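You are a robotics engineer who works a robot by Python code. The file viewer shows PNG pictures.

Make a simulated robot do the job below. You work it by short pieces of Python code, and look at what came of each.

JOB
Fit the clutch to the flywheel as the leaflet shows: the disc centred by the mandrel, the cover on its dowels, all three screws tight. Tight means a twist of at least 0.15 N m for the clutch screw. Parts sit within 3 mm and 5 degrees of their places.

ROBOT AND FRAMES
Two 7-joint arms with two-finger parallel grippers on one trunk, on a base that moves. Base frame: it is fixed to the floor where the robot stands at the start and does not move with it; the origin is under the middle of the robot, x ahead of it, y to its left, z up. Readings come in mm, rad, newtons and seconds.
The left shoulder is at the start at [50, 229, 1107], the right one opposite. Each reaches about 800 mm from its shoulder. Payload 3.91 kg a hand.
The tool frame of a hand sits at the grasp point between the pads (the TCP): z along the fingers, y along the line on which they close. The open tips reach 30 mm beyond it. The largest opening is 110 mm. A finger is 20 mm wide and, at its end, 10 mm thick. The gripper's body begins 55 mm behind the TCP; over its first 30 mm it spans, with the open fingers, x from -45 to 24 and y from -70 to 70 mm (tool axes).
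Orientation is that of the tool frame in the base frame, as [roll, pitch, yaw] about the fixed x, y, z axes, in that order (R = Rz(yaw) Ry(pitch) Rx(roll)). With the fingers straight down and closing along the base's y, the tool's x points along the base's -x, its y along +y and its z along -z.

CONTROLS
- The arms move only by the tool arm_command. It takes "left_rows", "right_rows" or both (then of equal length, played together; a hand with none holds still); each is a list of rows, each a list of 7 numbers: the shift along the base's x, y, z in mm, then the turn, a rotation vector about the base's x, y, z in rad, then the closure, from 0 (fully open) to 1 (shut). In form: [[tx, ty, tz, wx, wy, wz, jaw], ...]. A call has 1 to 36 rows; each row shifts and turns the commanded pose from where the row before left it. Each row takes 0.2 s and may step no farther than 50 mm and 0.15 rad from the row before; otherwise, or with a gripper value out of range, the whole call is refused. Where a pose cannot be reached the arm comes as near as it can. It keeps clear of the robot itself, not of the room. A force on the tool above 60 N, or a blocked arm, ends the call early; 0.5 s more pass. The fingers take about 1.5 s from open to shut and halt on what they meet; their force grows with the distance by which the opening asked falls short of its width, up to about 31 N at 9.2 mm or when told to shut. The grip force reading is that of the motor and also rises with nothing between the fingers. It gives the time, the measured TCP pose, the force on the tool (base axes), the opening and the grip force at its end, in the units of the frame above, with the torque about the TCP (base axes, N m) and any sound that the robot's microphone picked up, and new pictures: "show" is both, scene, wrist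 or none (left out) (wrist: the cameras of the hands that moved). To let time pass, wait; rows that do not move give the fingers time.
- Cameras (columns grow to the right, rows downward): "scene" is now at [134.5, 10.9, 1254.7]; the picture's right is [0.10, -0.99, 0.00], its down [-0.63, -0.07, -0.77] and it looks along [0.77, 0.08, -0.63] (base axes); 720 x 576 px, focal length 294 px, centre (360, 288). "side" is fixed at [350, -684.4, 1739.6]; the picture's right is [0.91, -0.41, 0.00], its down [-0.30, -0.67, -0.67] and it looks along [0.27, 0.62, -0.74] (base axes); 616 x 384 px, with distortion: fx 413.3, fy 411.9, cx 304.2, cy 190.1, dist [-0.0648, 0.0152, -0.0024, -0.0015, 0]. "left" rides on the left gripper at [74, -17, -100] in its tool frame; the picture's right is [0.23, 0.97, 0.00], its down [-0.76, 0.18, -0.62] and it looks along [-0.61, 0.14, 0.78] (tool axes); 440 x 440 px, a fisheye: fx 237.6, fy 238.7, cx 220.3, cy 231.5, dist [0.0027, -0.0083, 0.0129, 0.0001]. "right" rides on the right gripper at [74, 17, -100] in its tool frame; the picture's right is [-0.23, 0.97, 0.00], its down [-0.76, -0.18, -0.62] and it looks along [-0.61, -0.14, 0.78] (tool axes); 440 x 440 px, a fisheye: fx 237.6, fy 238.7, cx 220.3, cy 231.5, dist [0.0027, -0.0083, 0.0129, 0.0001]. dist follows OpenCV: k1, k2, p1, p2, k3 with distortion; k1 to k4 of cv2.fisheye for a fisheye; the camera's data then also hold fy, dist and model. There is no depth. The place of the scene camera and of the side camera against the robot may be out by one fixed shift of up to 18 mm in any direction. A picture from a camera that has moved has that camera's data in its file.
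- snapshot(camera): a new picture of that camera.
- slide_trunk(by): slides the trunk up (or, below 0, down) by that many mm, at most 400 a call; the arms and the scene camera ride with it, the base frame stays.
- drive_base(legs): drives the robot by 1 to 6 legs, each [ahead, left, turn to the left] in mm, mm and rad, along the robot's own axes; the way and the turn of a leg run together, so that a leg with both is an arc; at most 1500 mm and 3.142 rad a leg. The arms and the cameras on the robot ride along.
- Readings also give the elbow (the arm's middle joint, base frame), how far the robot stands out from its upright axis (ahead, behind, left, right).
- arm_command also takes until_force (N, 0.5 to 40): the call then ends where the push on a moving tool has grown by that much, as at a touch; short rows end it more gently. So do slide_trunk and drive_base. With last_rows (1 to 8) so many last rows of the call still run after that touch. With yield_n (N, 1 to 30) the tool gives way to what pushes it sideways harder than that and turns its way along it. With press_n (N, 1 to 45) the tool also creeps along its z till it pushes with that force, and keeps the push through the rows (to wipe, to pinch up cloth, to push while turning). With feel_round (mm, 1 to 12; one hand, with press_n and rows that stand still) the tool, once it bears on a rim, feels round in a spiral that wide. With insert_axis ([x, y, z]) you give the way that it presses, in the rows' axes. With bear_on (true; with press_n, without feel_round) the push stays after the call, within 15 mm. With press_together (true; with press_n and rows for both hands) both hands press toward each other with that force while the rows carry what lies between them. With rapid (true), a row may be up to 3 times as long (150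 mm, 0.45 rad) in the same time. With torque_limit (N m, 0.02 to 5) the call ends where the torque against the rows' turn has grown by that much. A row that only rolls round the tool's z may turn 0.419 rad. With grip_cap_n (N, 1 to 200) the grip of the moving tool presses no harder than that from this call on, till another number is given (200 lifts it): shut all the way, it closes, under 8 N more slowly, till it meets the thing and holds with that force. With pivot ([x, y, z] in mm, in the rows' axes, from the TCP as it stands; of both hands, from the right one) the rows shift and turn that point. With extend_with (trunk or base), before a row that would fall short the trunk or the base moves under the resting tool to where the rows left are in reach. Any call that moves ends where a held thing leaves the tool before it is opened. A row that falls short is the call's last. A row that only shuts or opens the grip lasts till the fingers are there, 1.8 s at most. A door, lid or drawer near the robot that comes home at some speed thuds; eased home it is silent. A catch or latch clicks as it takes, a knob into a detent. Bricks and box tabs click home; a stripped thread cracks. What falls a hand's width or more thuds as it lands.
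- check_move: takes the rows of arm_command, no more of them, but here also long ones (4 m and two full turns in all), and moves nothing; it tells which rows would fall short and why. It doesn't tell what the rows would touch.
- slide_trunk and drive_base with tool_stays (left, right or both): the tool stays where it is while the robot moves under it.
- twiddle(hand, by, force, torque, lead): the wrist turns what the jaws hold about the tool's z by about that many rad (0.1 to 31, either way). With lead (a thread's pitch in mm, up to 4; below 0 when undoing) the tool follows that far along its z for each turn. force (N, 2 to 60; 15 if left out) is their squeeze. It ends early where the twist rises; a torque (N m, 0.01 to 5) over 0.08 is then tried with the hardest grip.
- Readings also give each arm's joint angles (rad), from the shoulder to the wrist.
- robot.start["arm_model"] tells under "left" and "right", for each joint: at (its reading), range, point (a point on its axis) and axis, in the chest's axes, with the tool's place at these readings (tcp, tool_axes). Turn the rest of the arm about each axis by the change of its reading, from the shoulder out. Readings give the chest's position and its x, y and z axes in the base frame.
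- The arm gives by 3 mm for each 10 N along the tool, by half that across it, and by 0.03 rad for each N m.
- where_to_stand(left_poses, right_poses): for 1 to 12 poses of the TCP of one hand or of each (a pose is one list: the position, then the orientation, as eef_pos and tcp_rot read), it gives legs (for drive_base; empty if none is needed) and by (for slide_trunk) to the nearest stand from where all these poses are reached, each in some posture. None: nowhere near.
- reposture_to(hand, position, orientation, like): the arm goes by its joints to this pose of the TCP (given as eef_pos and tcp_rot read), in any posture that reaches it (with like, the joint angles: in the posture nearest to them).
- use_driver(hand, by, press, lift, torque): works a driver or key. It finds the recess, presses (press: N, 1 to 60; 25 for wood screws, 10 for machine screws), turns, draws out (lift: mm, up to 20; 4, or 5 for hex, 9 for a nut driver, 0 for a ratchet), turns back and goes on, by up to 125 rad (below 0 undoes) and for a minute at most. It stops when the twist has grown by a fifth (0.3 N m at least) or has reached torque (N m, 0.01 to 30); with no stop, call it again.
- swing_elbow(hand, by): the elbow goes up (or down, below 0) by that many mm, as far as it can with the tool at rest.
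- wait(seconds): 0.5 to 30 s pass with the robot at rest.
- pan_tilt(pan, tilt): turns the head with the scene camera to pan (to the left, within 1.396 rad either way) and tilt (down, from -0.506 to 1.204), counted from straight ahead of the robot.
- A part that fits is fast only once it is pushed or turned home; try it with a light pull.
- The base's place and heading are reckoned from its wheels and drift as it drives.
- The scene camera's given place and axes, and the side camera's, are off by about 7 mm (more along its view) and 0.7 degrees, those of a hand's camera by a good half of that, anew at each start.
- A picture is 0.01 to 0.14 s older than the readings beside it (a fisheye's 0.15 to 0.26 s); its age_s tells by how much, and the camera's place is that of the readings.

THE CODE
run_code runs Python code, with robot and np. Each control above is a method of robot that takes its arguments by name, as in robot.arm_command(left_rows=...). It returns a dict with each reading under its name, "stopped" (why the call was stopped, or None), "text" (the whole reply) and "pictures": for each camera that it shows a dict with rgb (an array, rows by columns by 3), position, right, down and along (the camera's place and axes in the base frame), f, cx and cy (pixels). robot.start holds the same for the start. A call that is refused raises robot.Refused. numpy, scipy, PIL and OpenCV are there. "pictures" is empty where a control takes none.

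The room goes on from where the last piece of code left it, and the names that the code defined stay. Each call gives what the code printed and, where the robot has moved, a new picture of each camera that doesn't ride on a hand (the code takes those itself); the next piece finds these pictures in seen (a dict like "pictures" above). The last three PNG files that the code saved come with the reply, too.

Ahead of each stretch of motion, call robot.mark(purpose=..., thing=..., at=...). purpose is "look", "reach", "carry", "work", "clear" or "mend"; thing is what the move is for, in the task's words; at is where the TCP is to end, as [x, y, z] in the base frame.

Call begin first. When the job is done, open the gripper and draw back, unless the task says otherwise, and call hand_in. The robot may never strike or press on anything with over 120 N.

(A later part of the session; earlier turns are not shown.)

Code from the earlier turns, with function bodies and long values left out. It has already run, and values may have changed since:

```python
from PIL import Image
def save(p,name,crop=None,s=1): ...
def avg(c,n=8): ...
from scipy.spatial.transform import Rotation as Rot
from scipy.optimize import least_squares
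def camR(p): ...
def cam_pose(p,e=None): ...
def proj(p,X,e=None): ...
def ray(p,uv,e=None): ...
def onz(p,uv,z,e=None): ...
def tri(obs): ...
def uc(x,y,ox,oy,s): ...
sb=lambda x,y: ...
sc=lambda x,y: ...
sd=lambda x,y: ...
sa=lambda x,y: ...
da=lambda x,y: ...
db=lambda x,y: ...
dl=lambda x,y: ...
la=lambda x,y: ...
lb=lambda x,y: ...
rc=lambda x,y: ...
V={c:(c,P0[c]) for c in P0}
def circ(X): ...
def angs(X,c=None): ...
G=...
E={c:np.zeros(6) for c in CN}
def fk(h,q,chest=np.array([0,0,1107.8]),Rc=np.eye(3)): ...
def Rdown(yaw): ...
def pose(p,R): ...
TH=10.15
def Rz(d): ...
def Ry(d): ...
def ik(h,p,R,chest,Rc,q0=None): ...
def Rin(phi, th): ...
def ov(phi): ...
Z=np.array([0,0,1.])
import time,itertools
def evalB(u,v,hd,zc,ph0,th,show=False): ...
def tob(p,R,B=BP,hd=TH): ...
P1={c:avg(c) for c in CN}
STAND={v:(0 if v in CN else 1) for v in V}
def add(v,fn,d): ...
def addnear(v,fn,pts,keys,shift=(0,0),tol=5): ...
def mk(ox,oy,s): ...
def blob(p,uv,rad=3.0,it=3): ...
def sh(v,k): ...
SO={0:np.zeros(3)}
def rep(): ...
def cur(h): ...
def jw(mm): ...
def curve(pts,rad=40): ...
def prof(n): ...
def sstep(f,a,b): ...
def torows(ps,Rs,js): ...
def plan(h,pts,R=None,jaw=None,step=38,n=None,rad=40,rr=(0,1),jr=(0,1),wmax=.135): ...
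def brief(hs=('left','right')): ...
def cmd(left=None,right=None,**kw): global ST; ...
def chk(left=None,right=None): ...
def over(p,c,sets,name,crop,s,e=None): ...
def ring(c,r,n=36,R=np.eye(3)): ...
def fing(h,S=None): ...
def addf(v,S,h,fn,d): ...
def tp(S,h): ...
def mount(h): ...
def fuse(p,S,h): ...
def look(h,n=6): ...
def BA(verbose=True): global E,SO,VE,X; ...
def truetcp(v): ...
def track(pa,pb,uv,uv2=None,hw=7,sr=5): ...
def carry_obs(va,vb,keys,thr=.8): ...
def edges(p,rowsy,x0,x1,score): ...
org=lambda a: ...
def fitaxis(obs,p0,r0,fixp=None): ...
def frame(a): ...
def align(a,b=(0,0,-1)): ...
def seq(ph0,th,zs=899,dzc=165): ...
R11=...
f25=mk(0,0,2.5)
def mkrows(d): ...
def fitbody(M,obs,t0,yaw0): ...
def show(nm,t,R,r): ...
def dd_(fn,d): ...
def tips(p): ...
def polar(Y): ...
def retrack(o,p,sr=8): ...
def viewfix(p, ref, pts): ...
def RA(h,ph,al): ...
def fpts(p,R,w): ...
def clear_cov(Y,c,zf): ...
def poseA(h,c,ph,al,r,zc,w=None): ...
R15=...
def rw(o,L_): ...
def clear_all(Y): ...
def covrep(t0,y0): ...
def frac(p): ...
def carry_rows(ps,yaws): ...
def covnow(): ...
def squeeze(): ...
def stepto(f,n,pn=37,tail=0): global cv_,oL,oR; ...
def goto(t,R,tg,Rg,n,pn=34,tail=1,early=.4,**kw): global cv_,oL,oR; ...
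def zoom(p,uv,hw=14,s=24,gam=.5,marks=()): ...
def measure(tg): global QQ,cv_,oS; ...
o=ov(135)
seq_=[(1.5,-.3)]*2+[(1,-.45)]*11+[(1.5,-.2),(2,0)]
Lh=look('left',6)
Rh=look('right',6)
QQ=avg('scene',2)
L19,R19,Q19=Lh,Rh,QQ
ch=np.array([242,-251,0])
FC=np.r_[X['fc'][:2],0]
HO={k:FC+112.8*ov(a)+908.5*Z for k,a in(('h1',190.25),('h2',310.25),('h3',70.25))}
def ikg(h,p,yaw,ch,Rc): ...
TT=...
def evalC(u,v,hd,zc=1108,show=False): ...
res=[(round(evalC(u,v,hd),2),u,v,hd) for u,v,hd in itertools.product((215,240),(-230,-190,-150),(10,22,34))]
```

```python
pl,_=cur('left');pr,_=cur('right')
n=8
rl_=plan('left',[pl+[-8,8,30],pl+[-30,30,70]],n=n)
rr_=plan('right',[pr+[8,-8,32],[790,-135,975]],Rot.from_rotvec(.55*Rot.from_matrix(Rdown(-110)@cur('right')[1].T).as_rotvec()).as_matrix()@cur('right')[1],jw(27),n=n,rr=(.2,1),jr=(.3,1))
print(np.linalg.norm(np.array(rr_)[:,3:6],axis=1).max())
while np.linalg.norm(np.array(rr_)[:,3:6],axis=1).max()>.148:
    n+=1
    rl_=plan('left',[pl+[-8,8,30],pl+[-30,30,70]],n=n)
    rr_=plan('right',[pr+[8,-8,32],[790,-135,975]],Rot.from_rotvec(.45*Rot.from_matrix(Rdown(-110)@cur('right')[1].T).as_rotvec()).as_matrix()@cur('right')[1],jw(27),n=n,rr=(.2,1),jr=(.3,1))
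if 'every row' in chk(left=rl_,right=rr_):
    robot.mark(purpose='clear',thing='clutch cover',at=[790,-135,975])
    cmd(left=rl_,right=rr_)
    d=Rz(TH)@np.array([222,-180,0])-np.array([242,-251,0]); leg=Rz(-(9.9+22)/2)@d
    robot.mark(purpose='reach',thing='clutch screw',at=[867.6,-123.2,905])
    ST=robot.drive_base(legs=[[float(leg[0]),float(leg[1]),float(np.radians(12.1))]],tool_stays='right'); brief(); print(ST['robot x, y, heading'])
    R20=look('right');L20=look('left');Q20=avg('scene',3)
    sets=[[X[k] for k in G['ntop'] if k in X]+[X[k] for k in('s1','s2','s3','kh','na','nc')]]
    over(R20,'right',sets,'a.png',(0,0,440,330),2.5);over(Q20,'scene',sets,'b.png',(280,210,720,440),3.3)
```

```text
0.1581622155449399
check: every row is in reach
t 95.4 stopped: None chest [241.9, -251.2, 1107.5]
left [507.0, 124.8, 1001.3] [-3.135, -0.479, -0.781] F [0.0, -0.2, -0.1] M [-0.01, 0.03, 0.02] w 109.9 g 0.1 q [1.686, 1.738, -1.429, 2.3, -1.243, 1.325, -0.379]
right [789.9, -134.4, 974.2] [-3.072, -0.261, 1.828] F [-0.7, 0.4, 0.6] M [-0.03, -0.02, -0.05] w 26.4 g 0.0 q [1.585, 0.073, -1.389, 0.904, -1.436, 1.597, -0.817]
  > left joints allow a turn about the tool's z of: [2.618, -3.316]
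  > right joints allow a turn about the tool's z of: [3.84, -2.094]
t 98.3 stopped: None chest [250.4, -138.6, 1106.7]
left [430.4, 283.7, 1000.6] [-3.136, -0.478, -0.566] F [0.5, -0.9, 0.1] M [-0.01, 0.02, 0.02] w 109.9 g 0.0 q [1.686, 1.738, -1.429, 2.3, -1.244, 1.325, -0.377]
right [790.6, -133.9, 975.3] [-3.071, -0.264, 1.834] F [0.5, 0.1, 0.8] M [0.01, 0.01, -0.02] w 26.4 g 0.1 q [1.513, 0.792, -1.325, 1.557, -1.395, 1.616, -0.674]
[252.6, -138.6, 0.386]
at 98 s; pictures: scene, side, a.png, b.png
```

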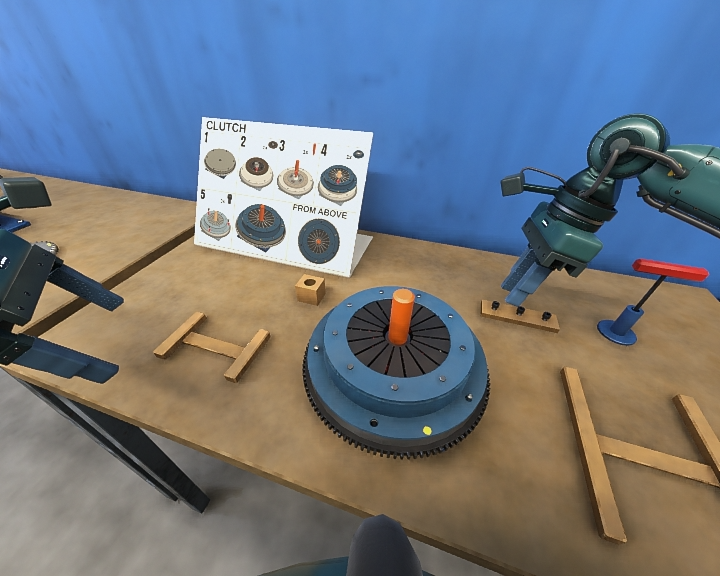

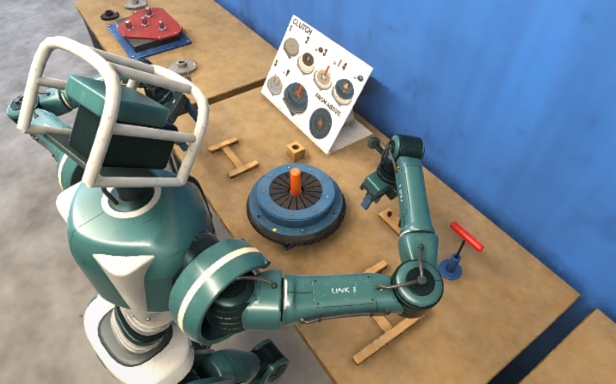

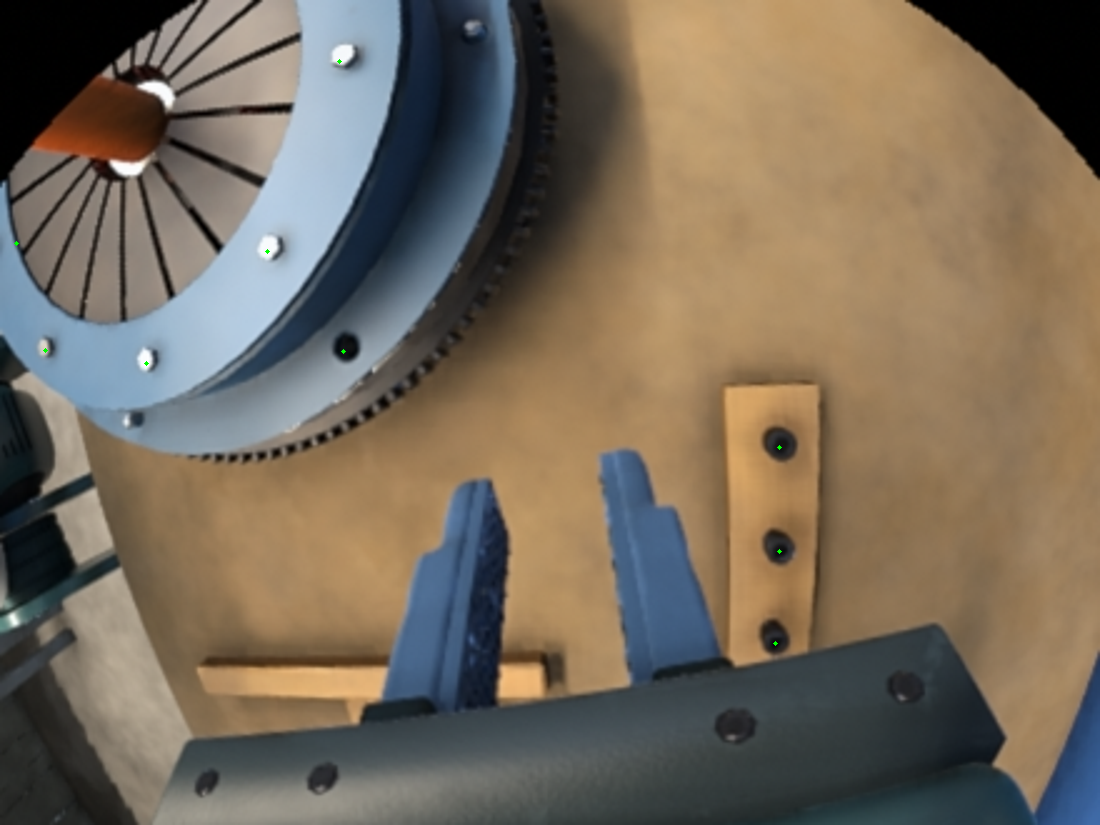

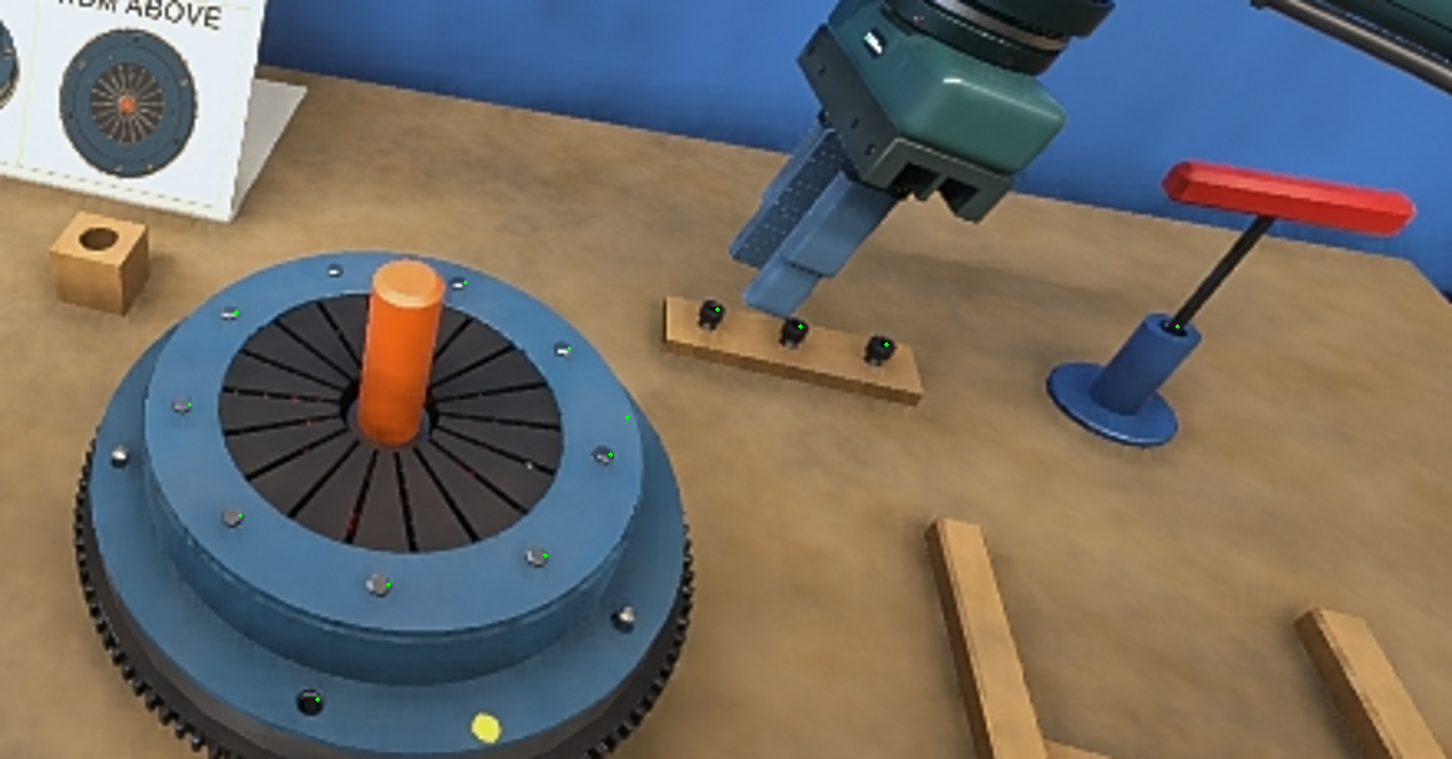

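```python
for v in V: STAND.setdefault(v,1)
REF=2
V['right20']=('right',R20);V['scene20']=('scene',Q20)
add('right20',f25,{'n4':(344,55),'n3':(270,246),'n2':(146,359),'n1':(44,347),'nc':(346,347),'s1':(781,444),'s2':(781,549),'s3':(777,641)})
add('scene20',mk(280,210,3.3),{'na':(310,702),'n9':(378,584),'n1':(537,555),'n2':(604,454),'n3':(563,348),'n4':(458,283),'n6':(229,313),'n7':(181,405),'n8':(231,516),'d1':(119,454),'d2':(627,614),'s1':(712,309),'s2':(796,326),'s3':(883,344),'kh':(1174,326),'kl':(1163,180),'kr':(1414,214),'lf2':(232,223)})
BA(['fc','na','nc','n3','s1','s2','s3','kh','kl','kr'])
FC=np.r_[X['fc'][:2],0]; YF=220.24-SO[1][2]; print(angs(X['fy'],X['fc']),YF)
HO={k:FC+112.8*ov(YF+a)+X['na'][2]*Z for k,a in(('h1',-30),('h2',90),('h3',210))}; print(HO)
tg=X['s1']+42*Z
rows=plan('right',[tg+40*Z,tg],Rdown(-110),jw(27),step=28,rad=50,rr=(0,.9))
if 'every row' in chk(right=rows):
    robot.mark(purpose='reach',thing='clutch screw',at=list(map(float,tg)))
    cmd(right=rows)
    R21=look('right');Q21=avg('scene',3)
    over(R21,'right',[fing('right'),ring(X['s1'],6.5,18),ring(X['s1']-8*Z,6.5,18)],'a.png',(165,130,285,250),9)
```

```text
scene [ 5.07 11.07  6.9 ] [ -4.84   6.27 -12.2 ] +- [0.6  0.79 0.77 1.15 1.1  0.98]
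side [5.7  2.75 5.68] [ 5.47  3.09 -4.99] +- [1.92 2.27 1.62 2.08 1.86 1.69]
left [2.01 2.15 7.3 ] [-2.32  2.85 -7.28] +- [0.23 0.36 0.75 1.3  1.07 1.  ]
right [-1.11 -0.73 -3.88] [-2.6   2.44  5.77] +- [0.32 0.4  0.78 1.49 1.23 1.08]
cost 173.40671134213224 597 {0: array([-3.33,  1.56, -0.06]), 1: array([ 0.39, -2.64,  0.05])} pad 0.8683451760993932 29.982608235686396 fing res 1.42091756759163
fc [637.52  -5.01 905.25] [0.7  0.66 0.83] {'scene': 0.2, 'side': 0.3, 'left': 0.2, 'scene1': 0.2, 'left1': 0.3}
s1 [ 867.07 -121.17  861.74] [0.74 0.71 0.88] {'scene': 0.1, 'side': 0.0, 'scene1': 0.6, 'left1': 0.7, 'right15': 0.2, 'right20': 0.1, 'scene20': 0.4}
s2 [ 875.25 -165.33  861.74] [0.76 0.74 0.87] {'scene': 0.1, 'side': 0.1, 'scene1': 0.4, 'right15': 0.5, 'right20': 0.1, 'scene20': 0.2}
s3 [ 883.41 -209.69  861.76] [0.77 0.76 0.86] {'scene': 0.2, 'side': 0.0, 'scene1': 0.5, 'right1': 0.4, 'right15': 0.4, 'right20': 0.1, 'scene20': 0.2}
kl [ 914.16 -284.91  981.77] [2.32 1.16 1.57] {'scene': 0.6, 'side': 0.3, 'scene1': 0.5, 'scene20': 0.7}
kr [ 925.48 -376.11  986.28] [2.1  1.26 1.45] {'scene': 0.3, 'side': 0.3, 'scene1': 0.2, 'scene20': 0.2}
kh [ 920.43 -329.92  900.5 ] [1.08 0.84 1.02] {'scene': 0.1, 'side': 0.2, 'scene1': 0.2, 'scene20': 0.1}
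na [525.96 -24.47 907.77] [0.65 0.65 0.82] {'left19': 0.2, 'scene19': 0.3, 'scene20': 0.3}
n3 [702.94 -59.14 943.2 ] [0.61 0.6  0.79] {'right19': 0.0, 'scene19': 0.4, 'right20': 0.1, 'scene20': 0.1}
nc [710.17 -91.35 907.95] [0.62 0.61 0.85] {'right19': 0.2, 'scene19': 0.4, 'right20': 0.1}
[-139.8] 220.19049810995162
{'h1': array([526.5 , -24.97, 907.77]), 'h2': array([710.32, -91.18, 907.77]), 'h3': array([675.75, 101.11, 907.77])}
check: every row is in reach
t 100.5 stopped: None chest [250.3, -138.4, 1106.7]
right [866.7, -121.0, 903.5] [-3.139, 0.0, 1.22] F [-0.2, -0.1, -0.3] M [-0.01, 0.02, -0.01] w 26.4 g 0.1 q [1.497, 0.56, -1.484, 1.192, -1.644, 1.592, -0.204]
  > right joints allow a turn about the tool's z of: [3.142, -2.793]
at 100 s; pictures: scene, side, a.png
```

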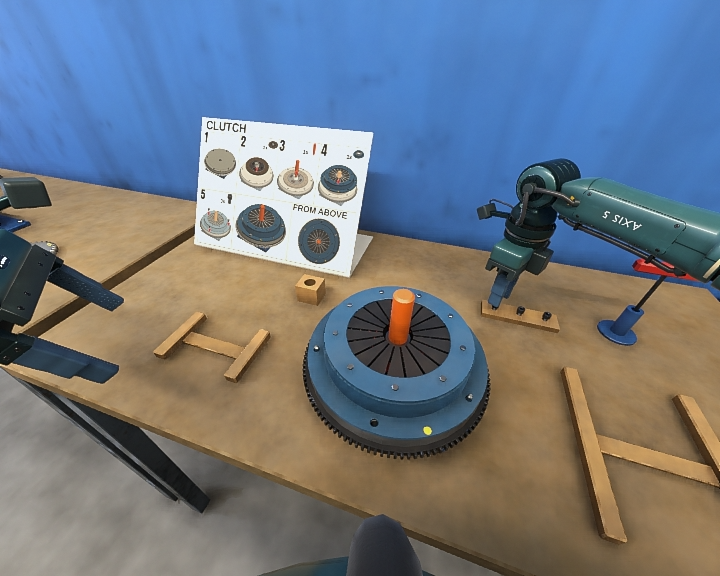

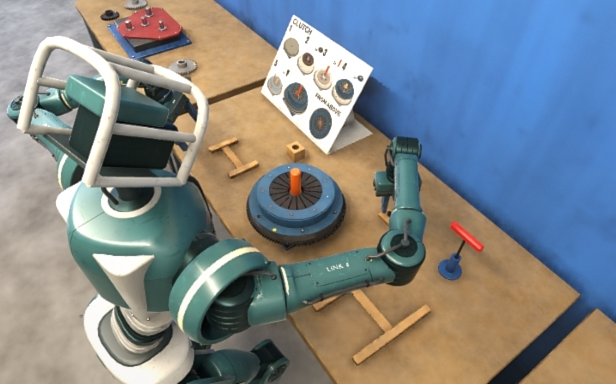

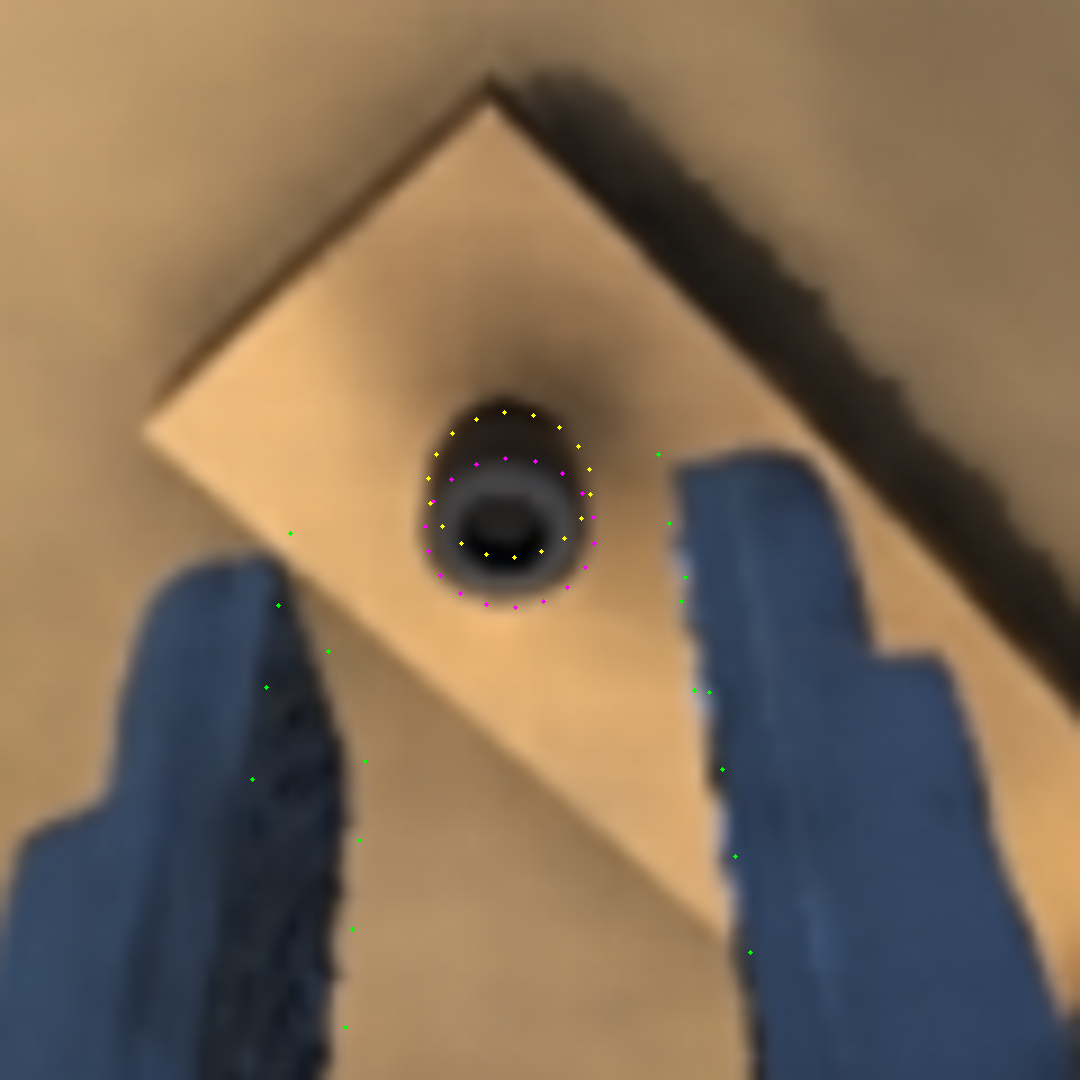

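```python
f9=mk(165,130,9)
def grip_screw(p,uv,z=861.75):
    s=onz(p,uv,z,E['right'])[0]; d=s+22*Z-p['tcp']; print('screw',s,'move',d)
    assert np.linalg.norm(d[:2])<5
    robot.mark(purpose='reach',thing='clutch screw',at=list(map(float,s+22*Z)))
    cmd(right=[[float(d[0]*a),float(d[1]*a),float(d[2]*b),0,0,0,jw(w)] for a,b,w in((.5,.3,25),(.5,.45,23),(0,.25,21))]+[[0,0,0,0,0,0,1]])
grip_screw(R21,f9(506,531))
R22=look('right')
over(R22,'right',[fing('right'),ring(R22['tcp']-22*Z,6.5,18)],'a.png',(165,130,285,250),9)
```

```text
screw [ 866.95 -120.72  861.75] move [  0.3    0.48 -19.79]
t 102.1 stopped: None chest [250.2, -138.3, 1106.7]
right [868.1, -120.4, 885.1] [-3.141, 0.0, 1.22] F [-0.6, 0.2, -0.6] M [-0.02, 0.01, -0.02] w 11.7 g 30.7 q [1.468, 0.555, -1.494, 1.182, -1.66, 1.559, -0.209]
  > right joints allow a turn about the tool's z of: [3.142, -2.793]
at 102 s; pictures: scene, side, a.png
```

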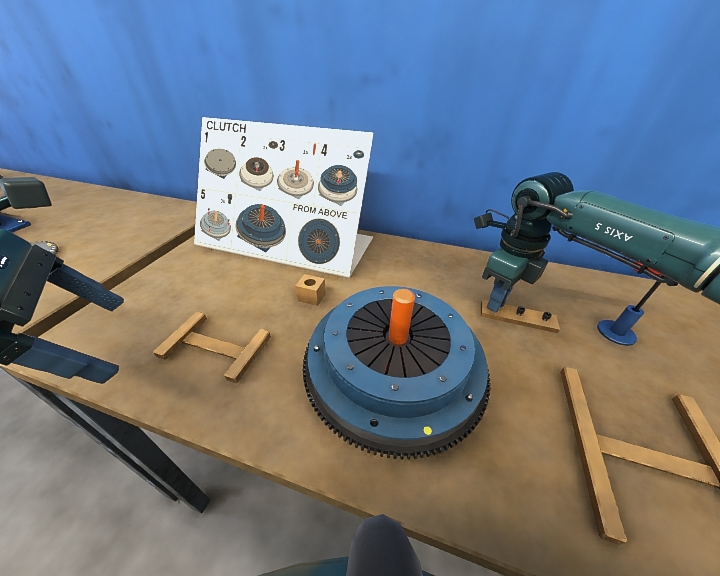

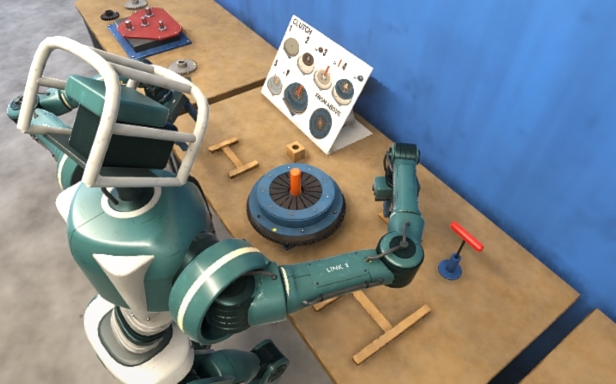

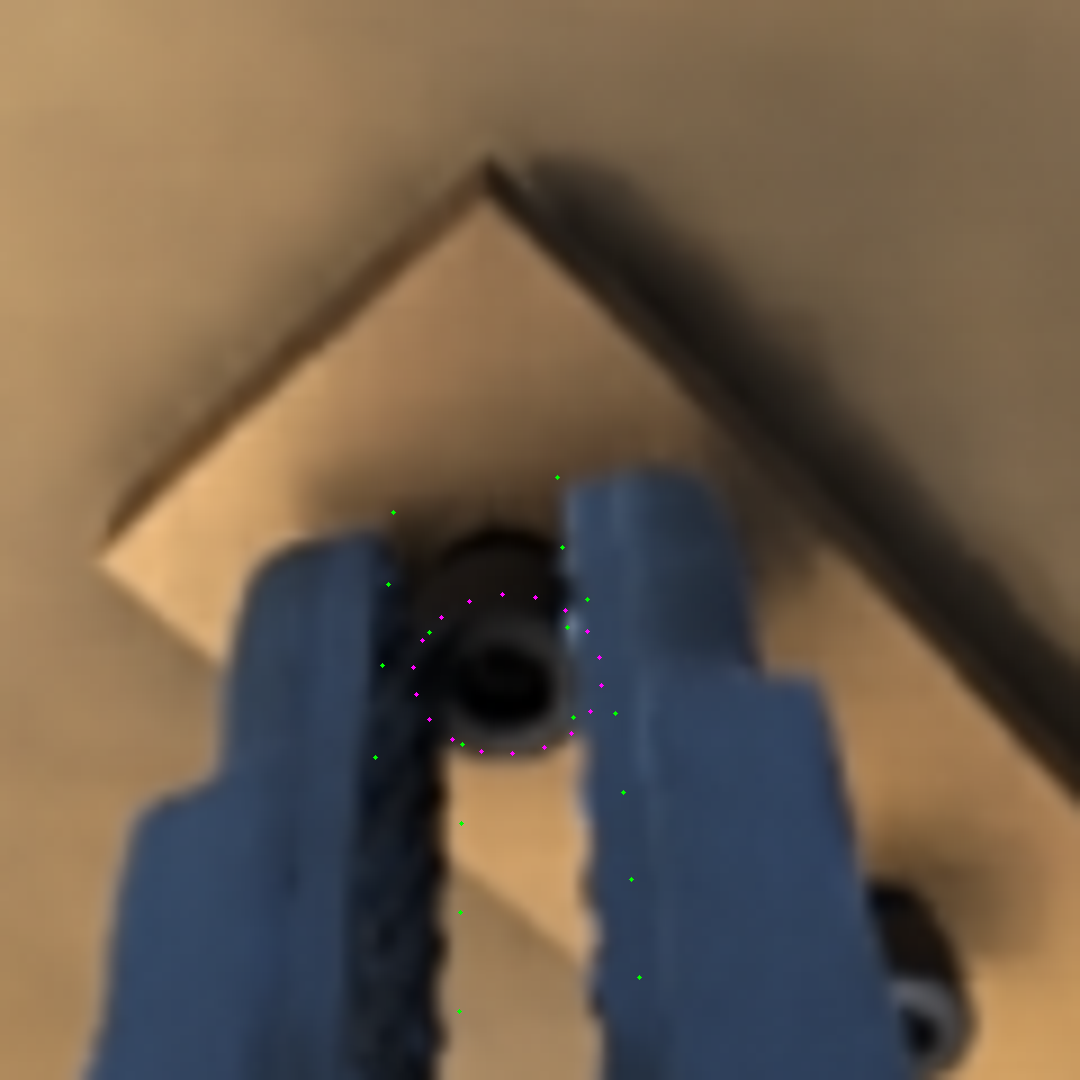

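```python
HA={'h1':YF-30,'h2':YF+90,'h3':YF+210}
def yawnow(h='right'):
    R=cur(h)[1]; return np.degrees(np.arctan2(-R[1,0],-R[0,0]))
def carry_screw(k,turn,via=(),step=36):
    p,R0=cur('right'); o=ov(HA[k]); tg=HO[k]+1.5*o+51*Z
    pre=[[0,0,z,0,0,0,1] for z in(1.5,3,4,5)]
    ST['right_eef_pos']=list(p+13.5*Z)
    try: rows=plan('right',[np.r_[p[:2],1000],*via,np.r_[(tg+8*o)[:2],1008],tg],Rdown(HA[k]-180+turn),step=step,rad=45,rr=(.05,.85))
    finally: ST['right_eef_pos']=list(p)
    rows=pre+rows; print(len(rows))
    if 'every row' in chk(right=rows):
        robot.mark(purpose='carry',thing='clutch screw',at=list(map(float,tg)))
        cmd(right=rows)
    p=look('right')
    over(p,'right',[ring(HO[k],4.5,18),ring(p['tcp']-22*Z,6.5,18),ring(FC+937*Z,101,360)],'a.png',(165,110,285,230),9)
    return p
R23=carry_screw('h3',0)
save(R23,'b.png',(0,0,440,330),2.5)
```

```text
19
check: every row is in reach
t 106.3 stopped: None chest [250.2, -138.3, 1106.7]
right [675.5, 102.0, 955.6] [-3.141, 0.0, 1.227] F [0.5, -0.5, -0.1] M [0.0, 0.0, 0.03] w 11.7 g 30.8 q [1.593, 0.005, -1.47, 1.216, -1.585, 1.676, 0.372]
  > right joints allow a turn about the tool's z of: [2.618, -3.316]
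at 106 s; pictures: scene, side, a.png, b.png
```

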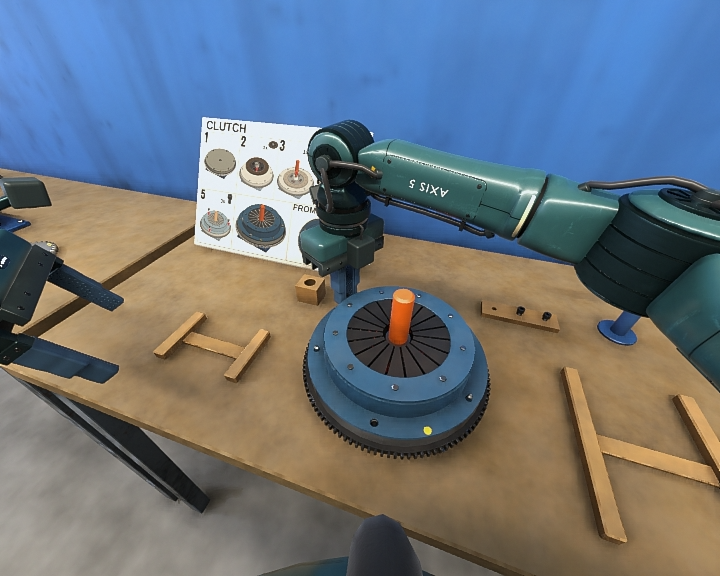

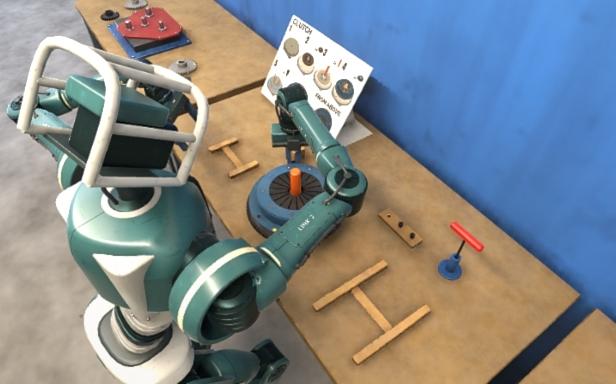

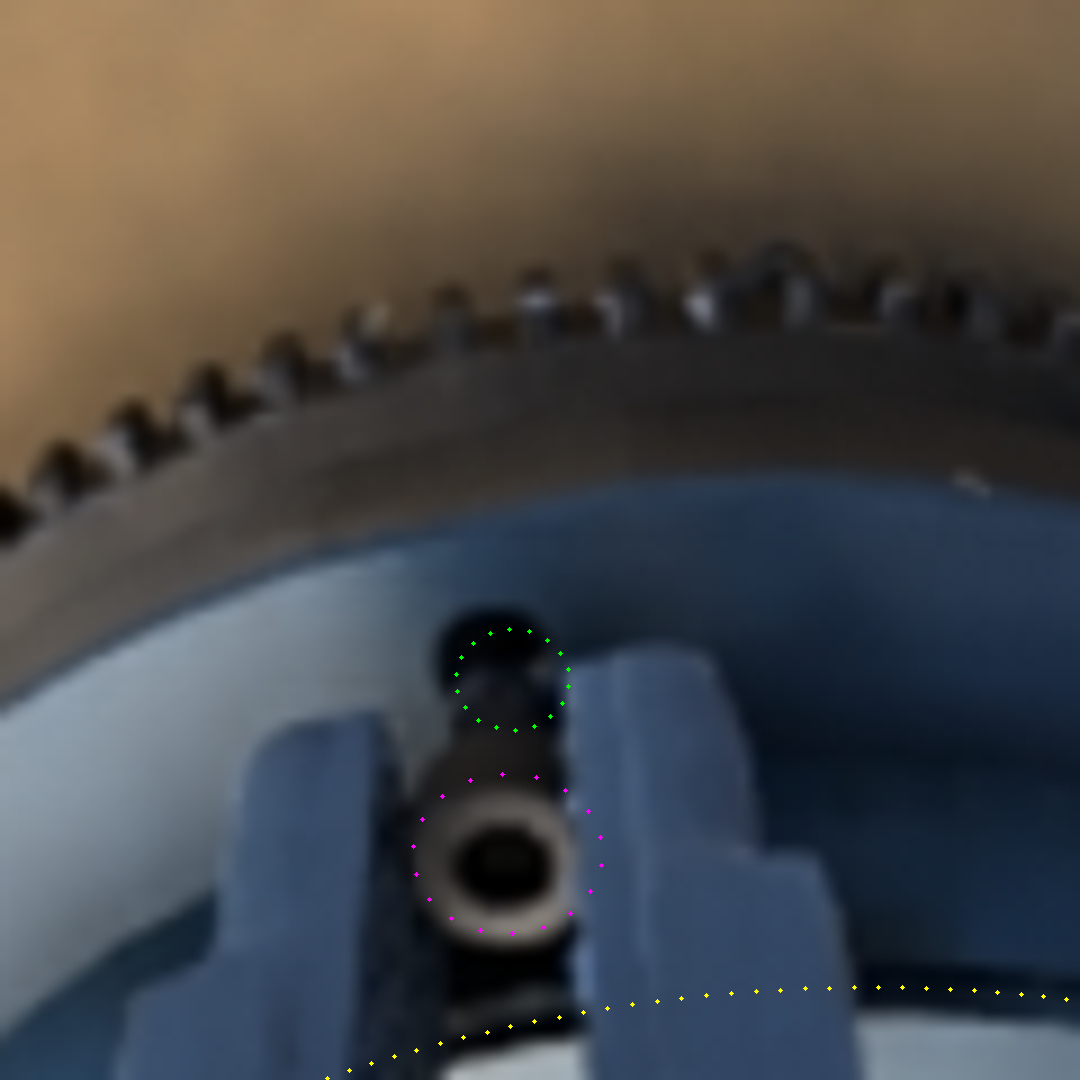

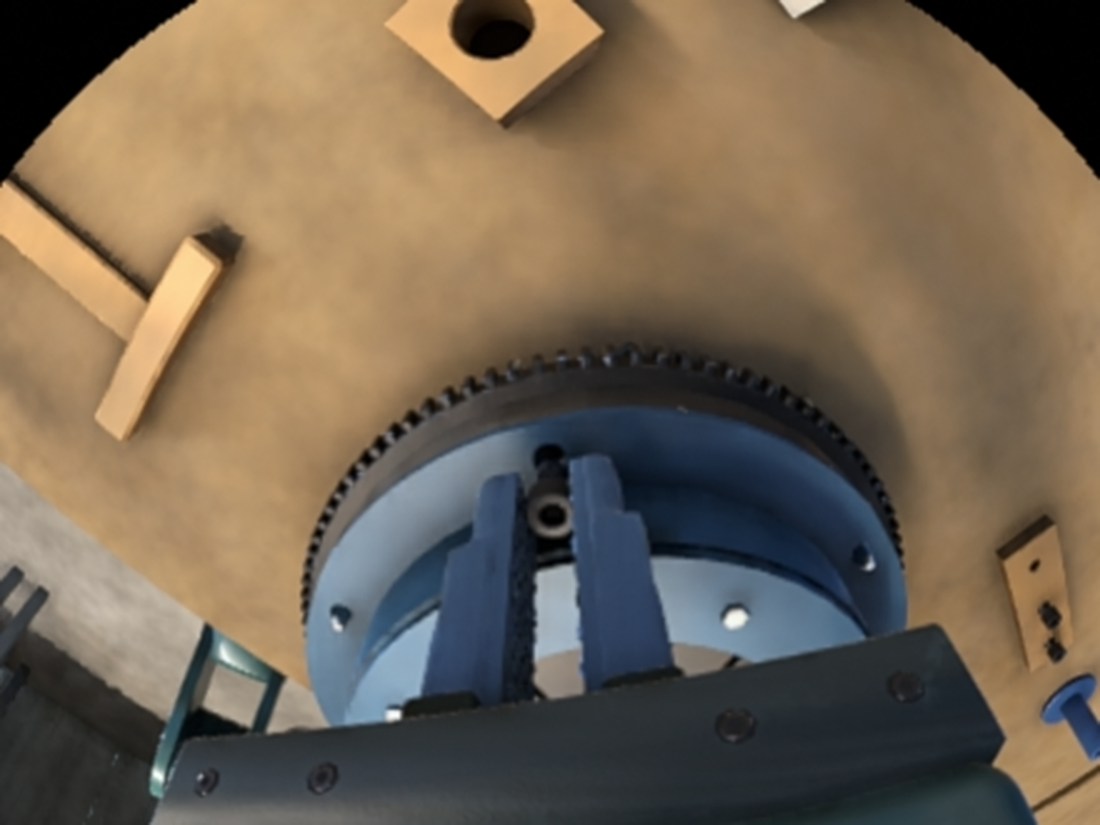

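```python
g9=mk(165,110,9)
V['right23']=('right',R23);V['right21']=('right',R21)
add('right21',f9,{'s1':(506,531)})
add('right23',f25,{'d1':(337,622),'d3':(868,563),'n5':(735,616),'s3':(1057,654),'s2':(1052,618)}); add('right23',g9,{'nf':(497,657)})
add('scene20',mk(280,210,3.3),{'n5':(334,270)}); G['nfl'].append('nf')
BA(['fc','na','nc','nf']); print(truetcp('right23'),R23['tcp'],cur('right')[0])
def intool(p,uv,z):
    t,d=ray(p,uv,E['right']); tt=p['R'].T@(t-p['tcp']); dd=p['R'].T@d[0]; return tt+dd*(z-tt[2])/dd[2]
hd=intool(R23,g9(503,863),22.5); print('head in tool',hd)
hz=truetcp('right23')[2]-X['nf'][2]; print('hole in tool',intool(R23,g9(497,657),hz))
def tl(p,Y): return np.atleast_2d(Y)@p['R'].T+p['tcp']
R23b=look('right',12)
a=zoom(R23b,g9(503,740),hw=26,s=20,gam=.45,marks=[proj(R23b,tl(R23b,ring([hd[0],hd[1],z],r,24)),E['right']) for z,r in((22.5,6.5),(30.5,6.5),(42.5,4))]); Image.fromarray(a).save('a.png')
```

```text
scene [ 5.01 11.04  7.02] [ -5.1    6.19 -11.81] +- [0.6  0.78 0.75 1.13 1.09 0.95]
side [5.91 2.81 5.71] [ 5.48  2.89 -4.65] +- [1.91 2.26 1.6  2.08 1.86 1.68]
left [1.97 2.13 7.43] [-2.31  3.   -7.02] +- [0.23 0.36 0.72 1.29 1.05 0.98]
right [-1.26 -0.8  -3.89] [-2.92  3.37  6.17] +- [0.3  0.4  0.75 1.46 1.12 1.01]
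cost 179.8689797175151 611 {0: array([-3.16,  1.02, -0.03]), 1: array([ 0.49, -3.21,  0.08])} pad 0.8412253809837368 29.987327713909604 fing res 1.4342369761889981
fc [637.43  -4.66 905.09] [0.58 0.55 0.8 ] {'scene': 0.2, 'side': 0.3, 'left': 0.2, 'scene1': 0.2, 'left1': 0.3}
nf [675.8  102.47 907.75] [0.51 0.51 0.78] {'left19': 0.0, 'right23': 0.0}
na [525.87 -24.07 907.66] [0.54 0.55 0.77] {'left19': 0.2, 'scene19': 0.3, 'scene20': 0.4}
nc [709.95 -91.06 907.83] [0.5  0.49 0.79] {'right19': 0.2, 'scene19': 0.4, 'right20': 0.1}
[675.54 101.27 957.2 ] [675.39 101.72 956.21] [675.5 102.  955.6]
head in tool [-0.76 -0.52 22.5 ]
hole in tool [ 1.41 -0.26 49.46]
at 106 s; pictures: a.png
```

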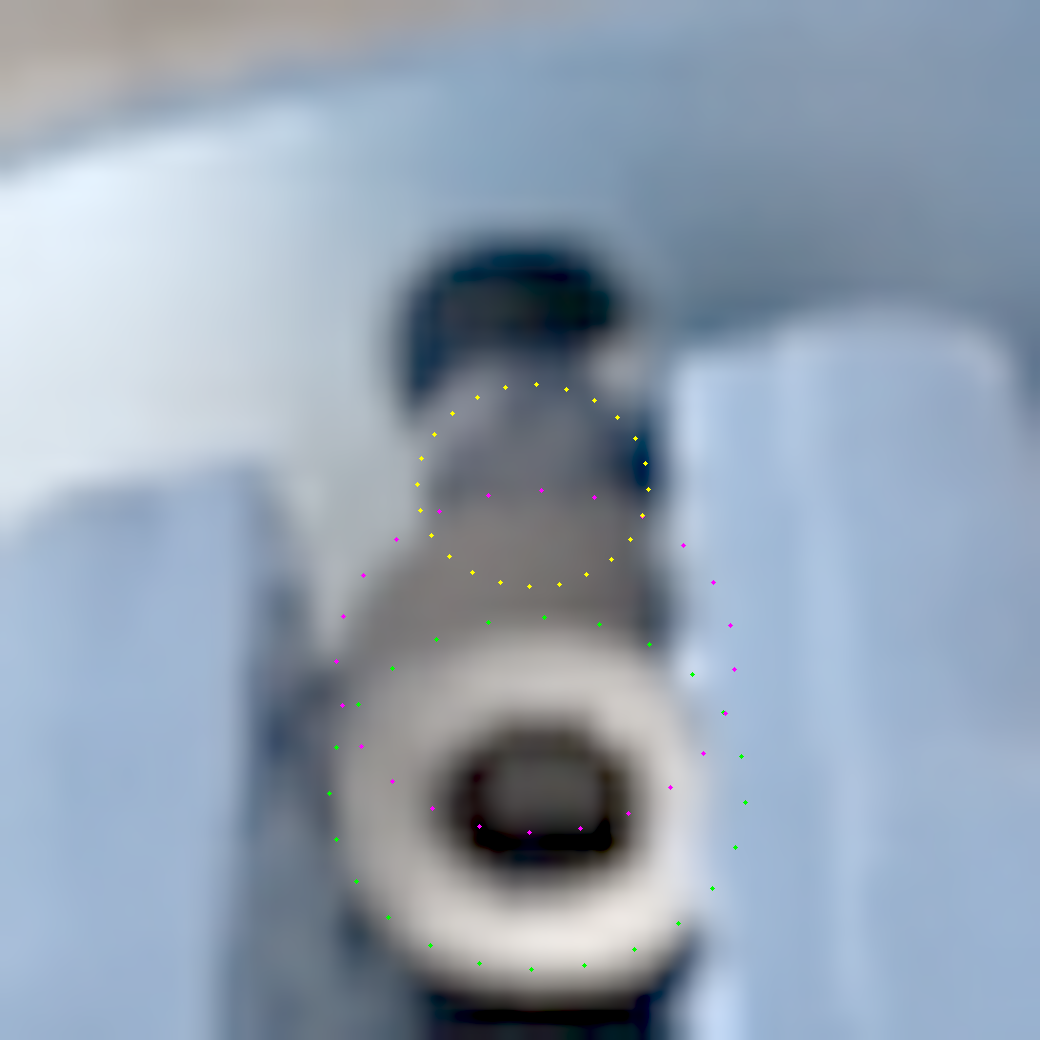

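```python
FC=np.r_[X['fc'][:2],0]; HO['h3']=X['nf'].copy(); HO['h1']=X['na'].copy(); HO['h2']=X['nc'].copy()
def insert(k,dx,dy,p):
    d=p['R']@[dx,dy,0]; z0=cur('right')[0][2]
    rows=[[float(d[0]*a),float(d[1]*a),z,0,0,0,1] for a,z in((.6,-1),(.4,-1.5),(0,-2))]+[[0,0,-1.5,0,0,0,1]]*10
    robot.mark(purpose='carry',thing='clutch screw',at=list(map(float,HO[k]+38*Z)))
    cmd(right=rows,until_force=6); print('went down',z0-cur('right')[0][2])
    q=look('right',10); Image.fromarray(zoom(q,g9(503,740),hw=26,s=20,gam=.45)).save('a.png'); return q
R24=insert('h3',1.6,.2,R23)
def relmove(pa,pb,pts):
    Y=[];U=[]
    for uv,z in pts:
        y=onz(pa,uv,z,E['right'])[0]; u,s=track(pa,pb,uv,proj(pb,y,E['right'])[0],hw=6,sr=6)
        if s>.7: Y.append(y);U.append(u)
    s=least_squares(lambda x:(proj(pa,np.array(Y)-x,E['right'])-np.array(U)).ravel(),np.zeros(3),loss='soft_l1',f_scale=.5); return s.x,len(Y),np.abs(s.fun).max()
print(relmove(R23,R24,[(f25(337,620),912),(f25(866,560),912),(f25(735,616),942),(f25(500,122),880),(f25(603,33),880),(f25(123,440),856),(f25(1035,565),850)]))
```

```text
t 109.6 stopped: stopped in row 13 (right hand): the force on the tool changed by as much as was asked; the commanded pose now lies on the row's line, as far along as the tool got chest [250.2, -138.5, 1106.6]
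right [675.6, 103.1, 942.9] [3.14, 0.002, 1.227] F [0.6, -2.6, 0.9] M [-0.09, 0.0, 0.03] w 11.7 g 31.0 q [1.573, 0.0, -1.487, 1.208, -1.599, 1.655, 0.367]
  > right joints allow a turn about the tool's z of: [2.618, -3.316]
  > stopped in row 13 (right hand): the force on the tool changed by as much as was asked; the commanded pose now lies on the row's line, as far along as the tool got
went down 12.700000000000045
(array([  1.19,   1.29, -14.77]), 6, np.float64(0.536917421079238))
at 110 s; pictures: scene, side, a.png
```

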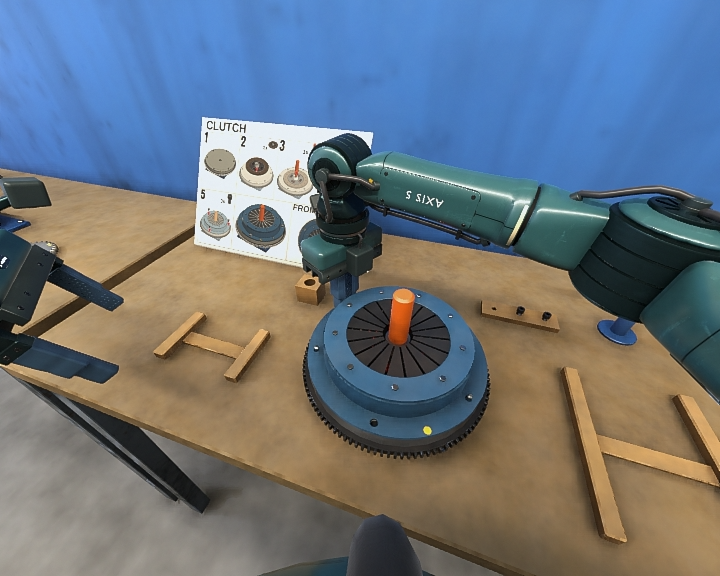

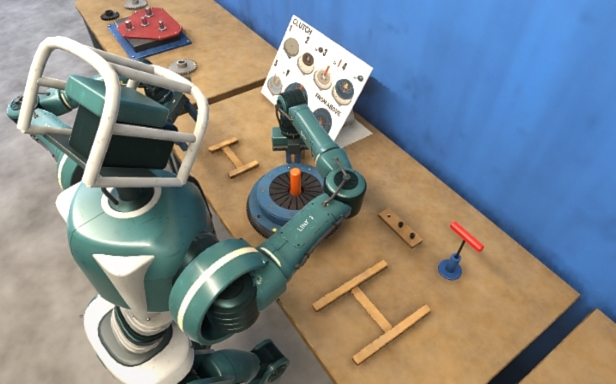

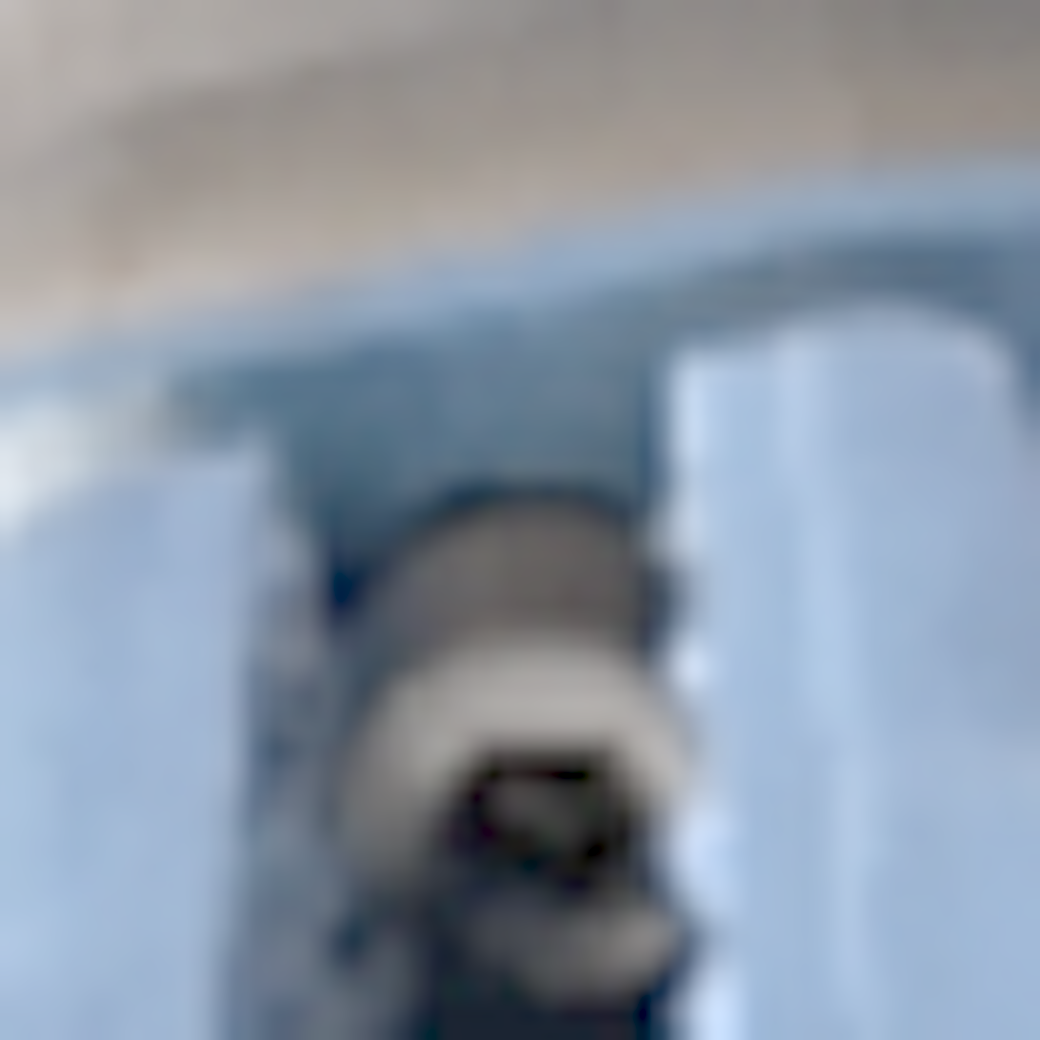

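```python
def leave_to(k,tg,yaw,jaw,thing,via=(),zt=1000,step=38,rv=None):
    p,_=cur('right'); o=ov(HA[k])
    robot.mark(purpose='clear',thing='clutch screw',at=list(map(float,p)))
    cmd(right=[[0,0,0,0,0,0,jw(24)]])
    q=look('right',8); Image.fromarray(zoom(q,g9(503,740),hw=26,s=20,gam=.45)).save('b.png')
    rows=plan('right',[np.r_[(p+5*o)[:2],zt],*via,np.r_[tg[:2],max(tg[2]+45,985)],tg],Rdown(yaw) if rv is None else rv,jw(jaw),step=step,rad=45,rr=(.12,.92))
    if 'every row' in chk(right=rows):
        robot.mark(purpose='reach',thing=thing,at=list(map(float,tg)))
        cmd(right=rows)
    return q,look('right')
R25,R26=leave_to('h3',X['s2']+42*Z,-50,24,'clutch screw')
over(R26,'right',[fing('right'),ring(X['s2'],6.5,18),ring(X['s2']-8*Z,6.5,18)],'a.png',(165,130,285,250),9)
```

```text
t 110.1 stopped: None chest [250.2, -138.3, 1106.7]
right [675.4, 103.8, 942.4] [3.14, 0.002, 1.227] F [0.2, 0.5, -0.1] M [0.01, -0.04, 0.0] w 23.7 g 0.1 q [1.573, -0.003, -1.487, 1.204, -1.599, 1.655, 0.367]
  > left_mean force: [0.18, 0.17, -0.08]
  > right_mean force: [0.18, -0.91, 0.18]
  > right joints allow a turn about the tool's z of: [2.618, -3.316]
check: every row is in reach
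t 113.6 stopped: None chest [250.2, -138.3, 1106.7]
right [878.2, -164.6, 904.2] [-3.14, 0.003, 2.265] F [1.5, 0.3, 1.1] M [0.01, -0.01, -0.01] w 23.7 g 0.1 q [1.487, 0.658, -1.466, 1.225, -1.655, 1.6, -1.316]
  > right joints allow a turn about the tool's z of: [4.363, -1.571]
at 114 s; pictures: scene, side, b.png, a.png
```

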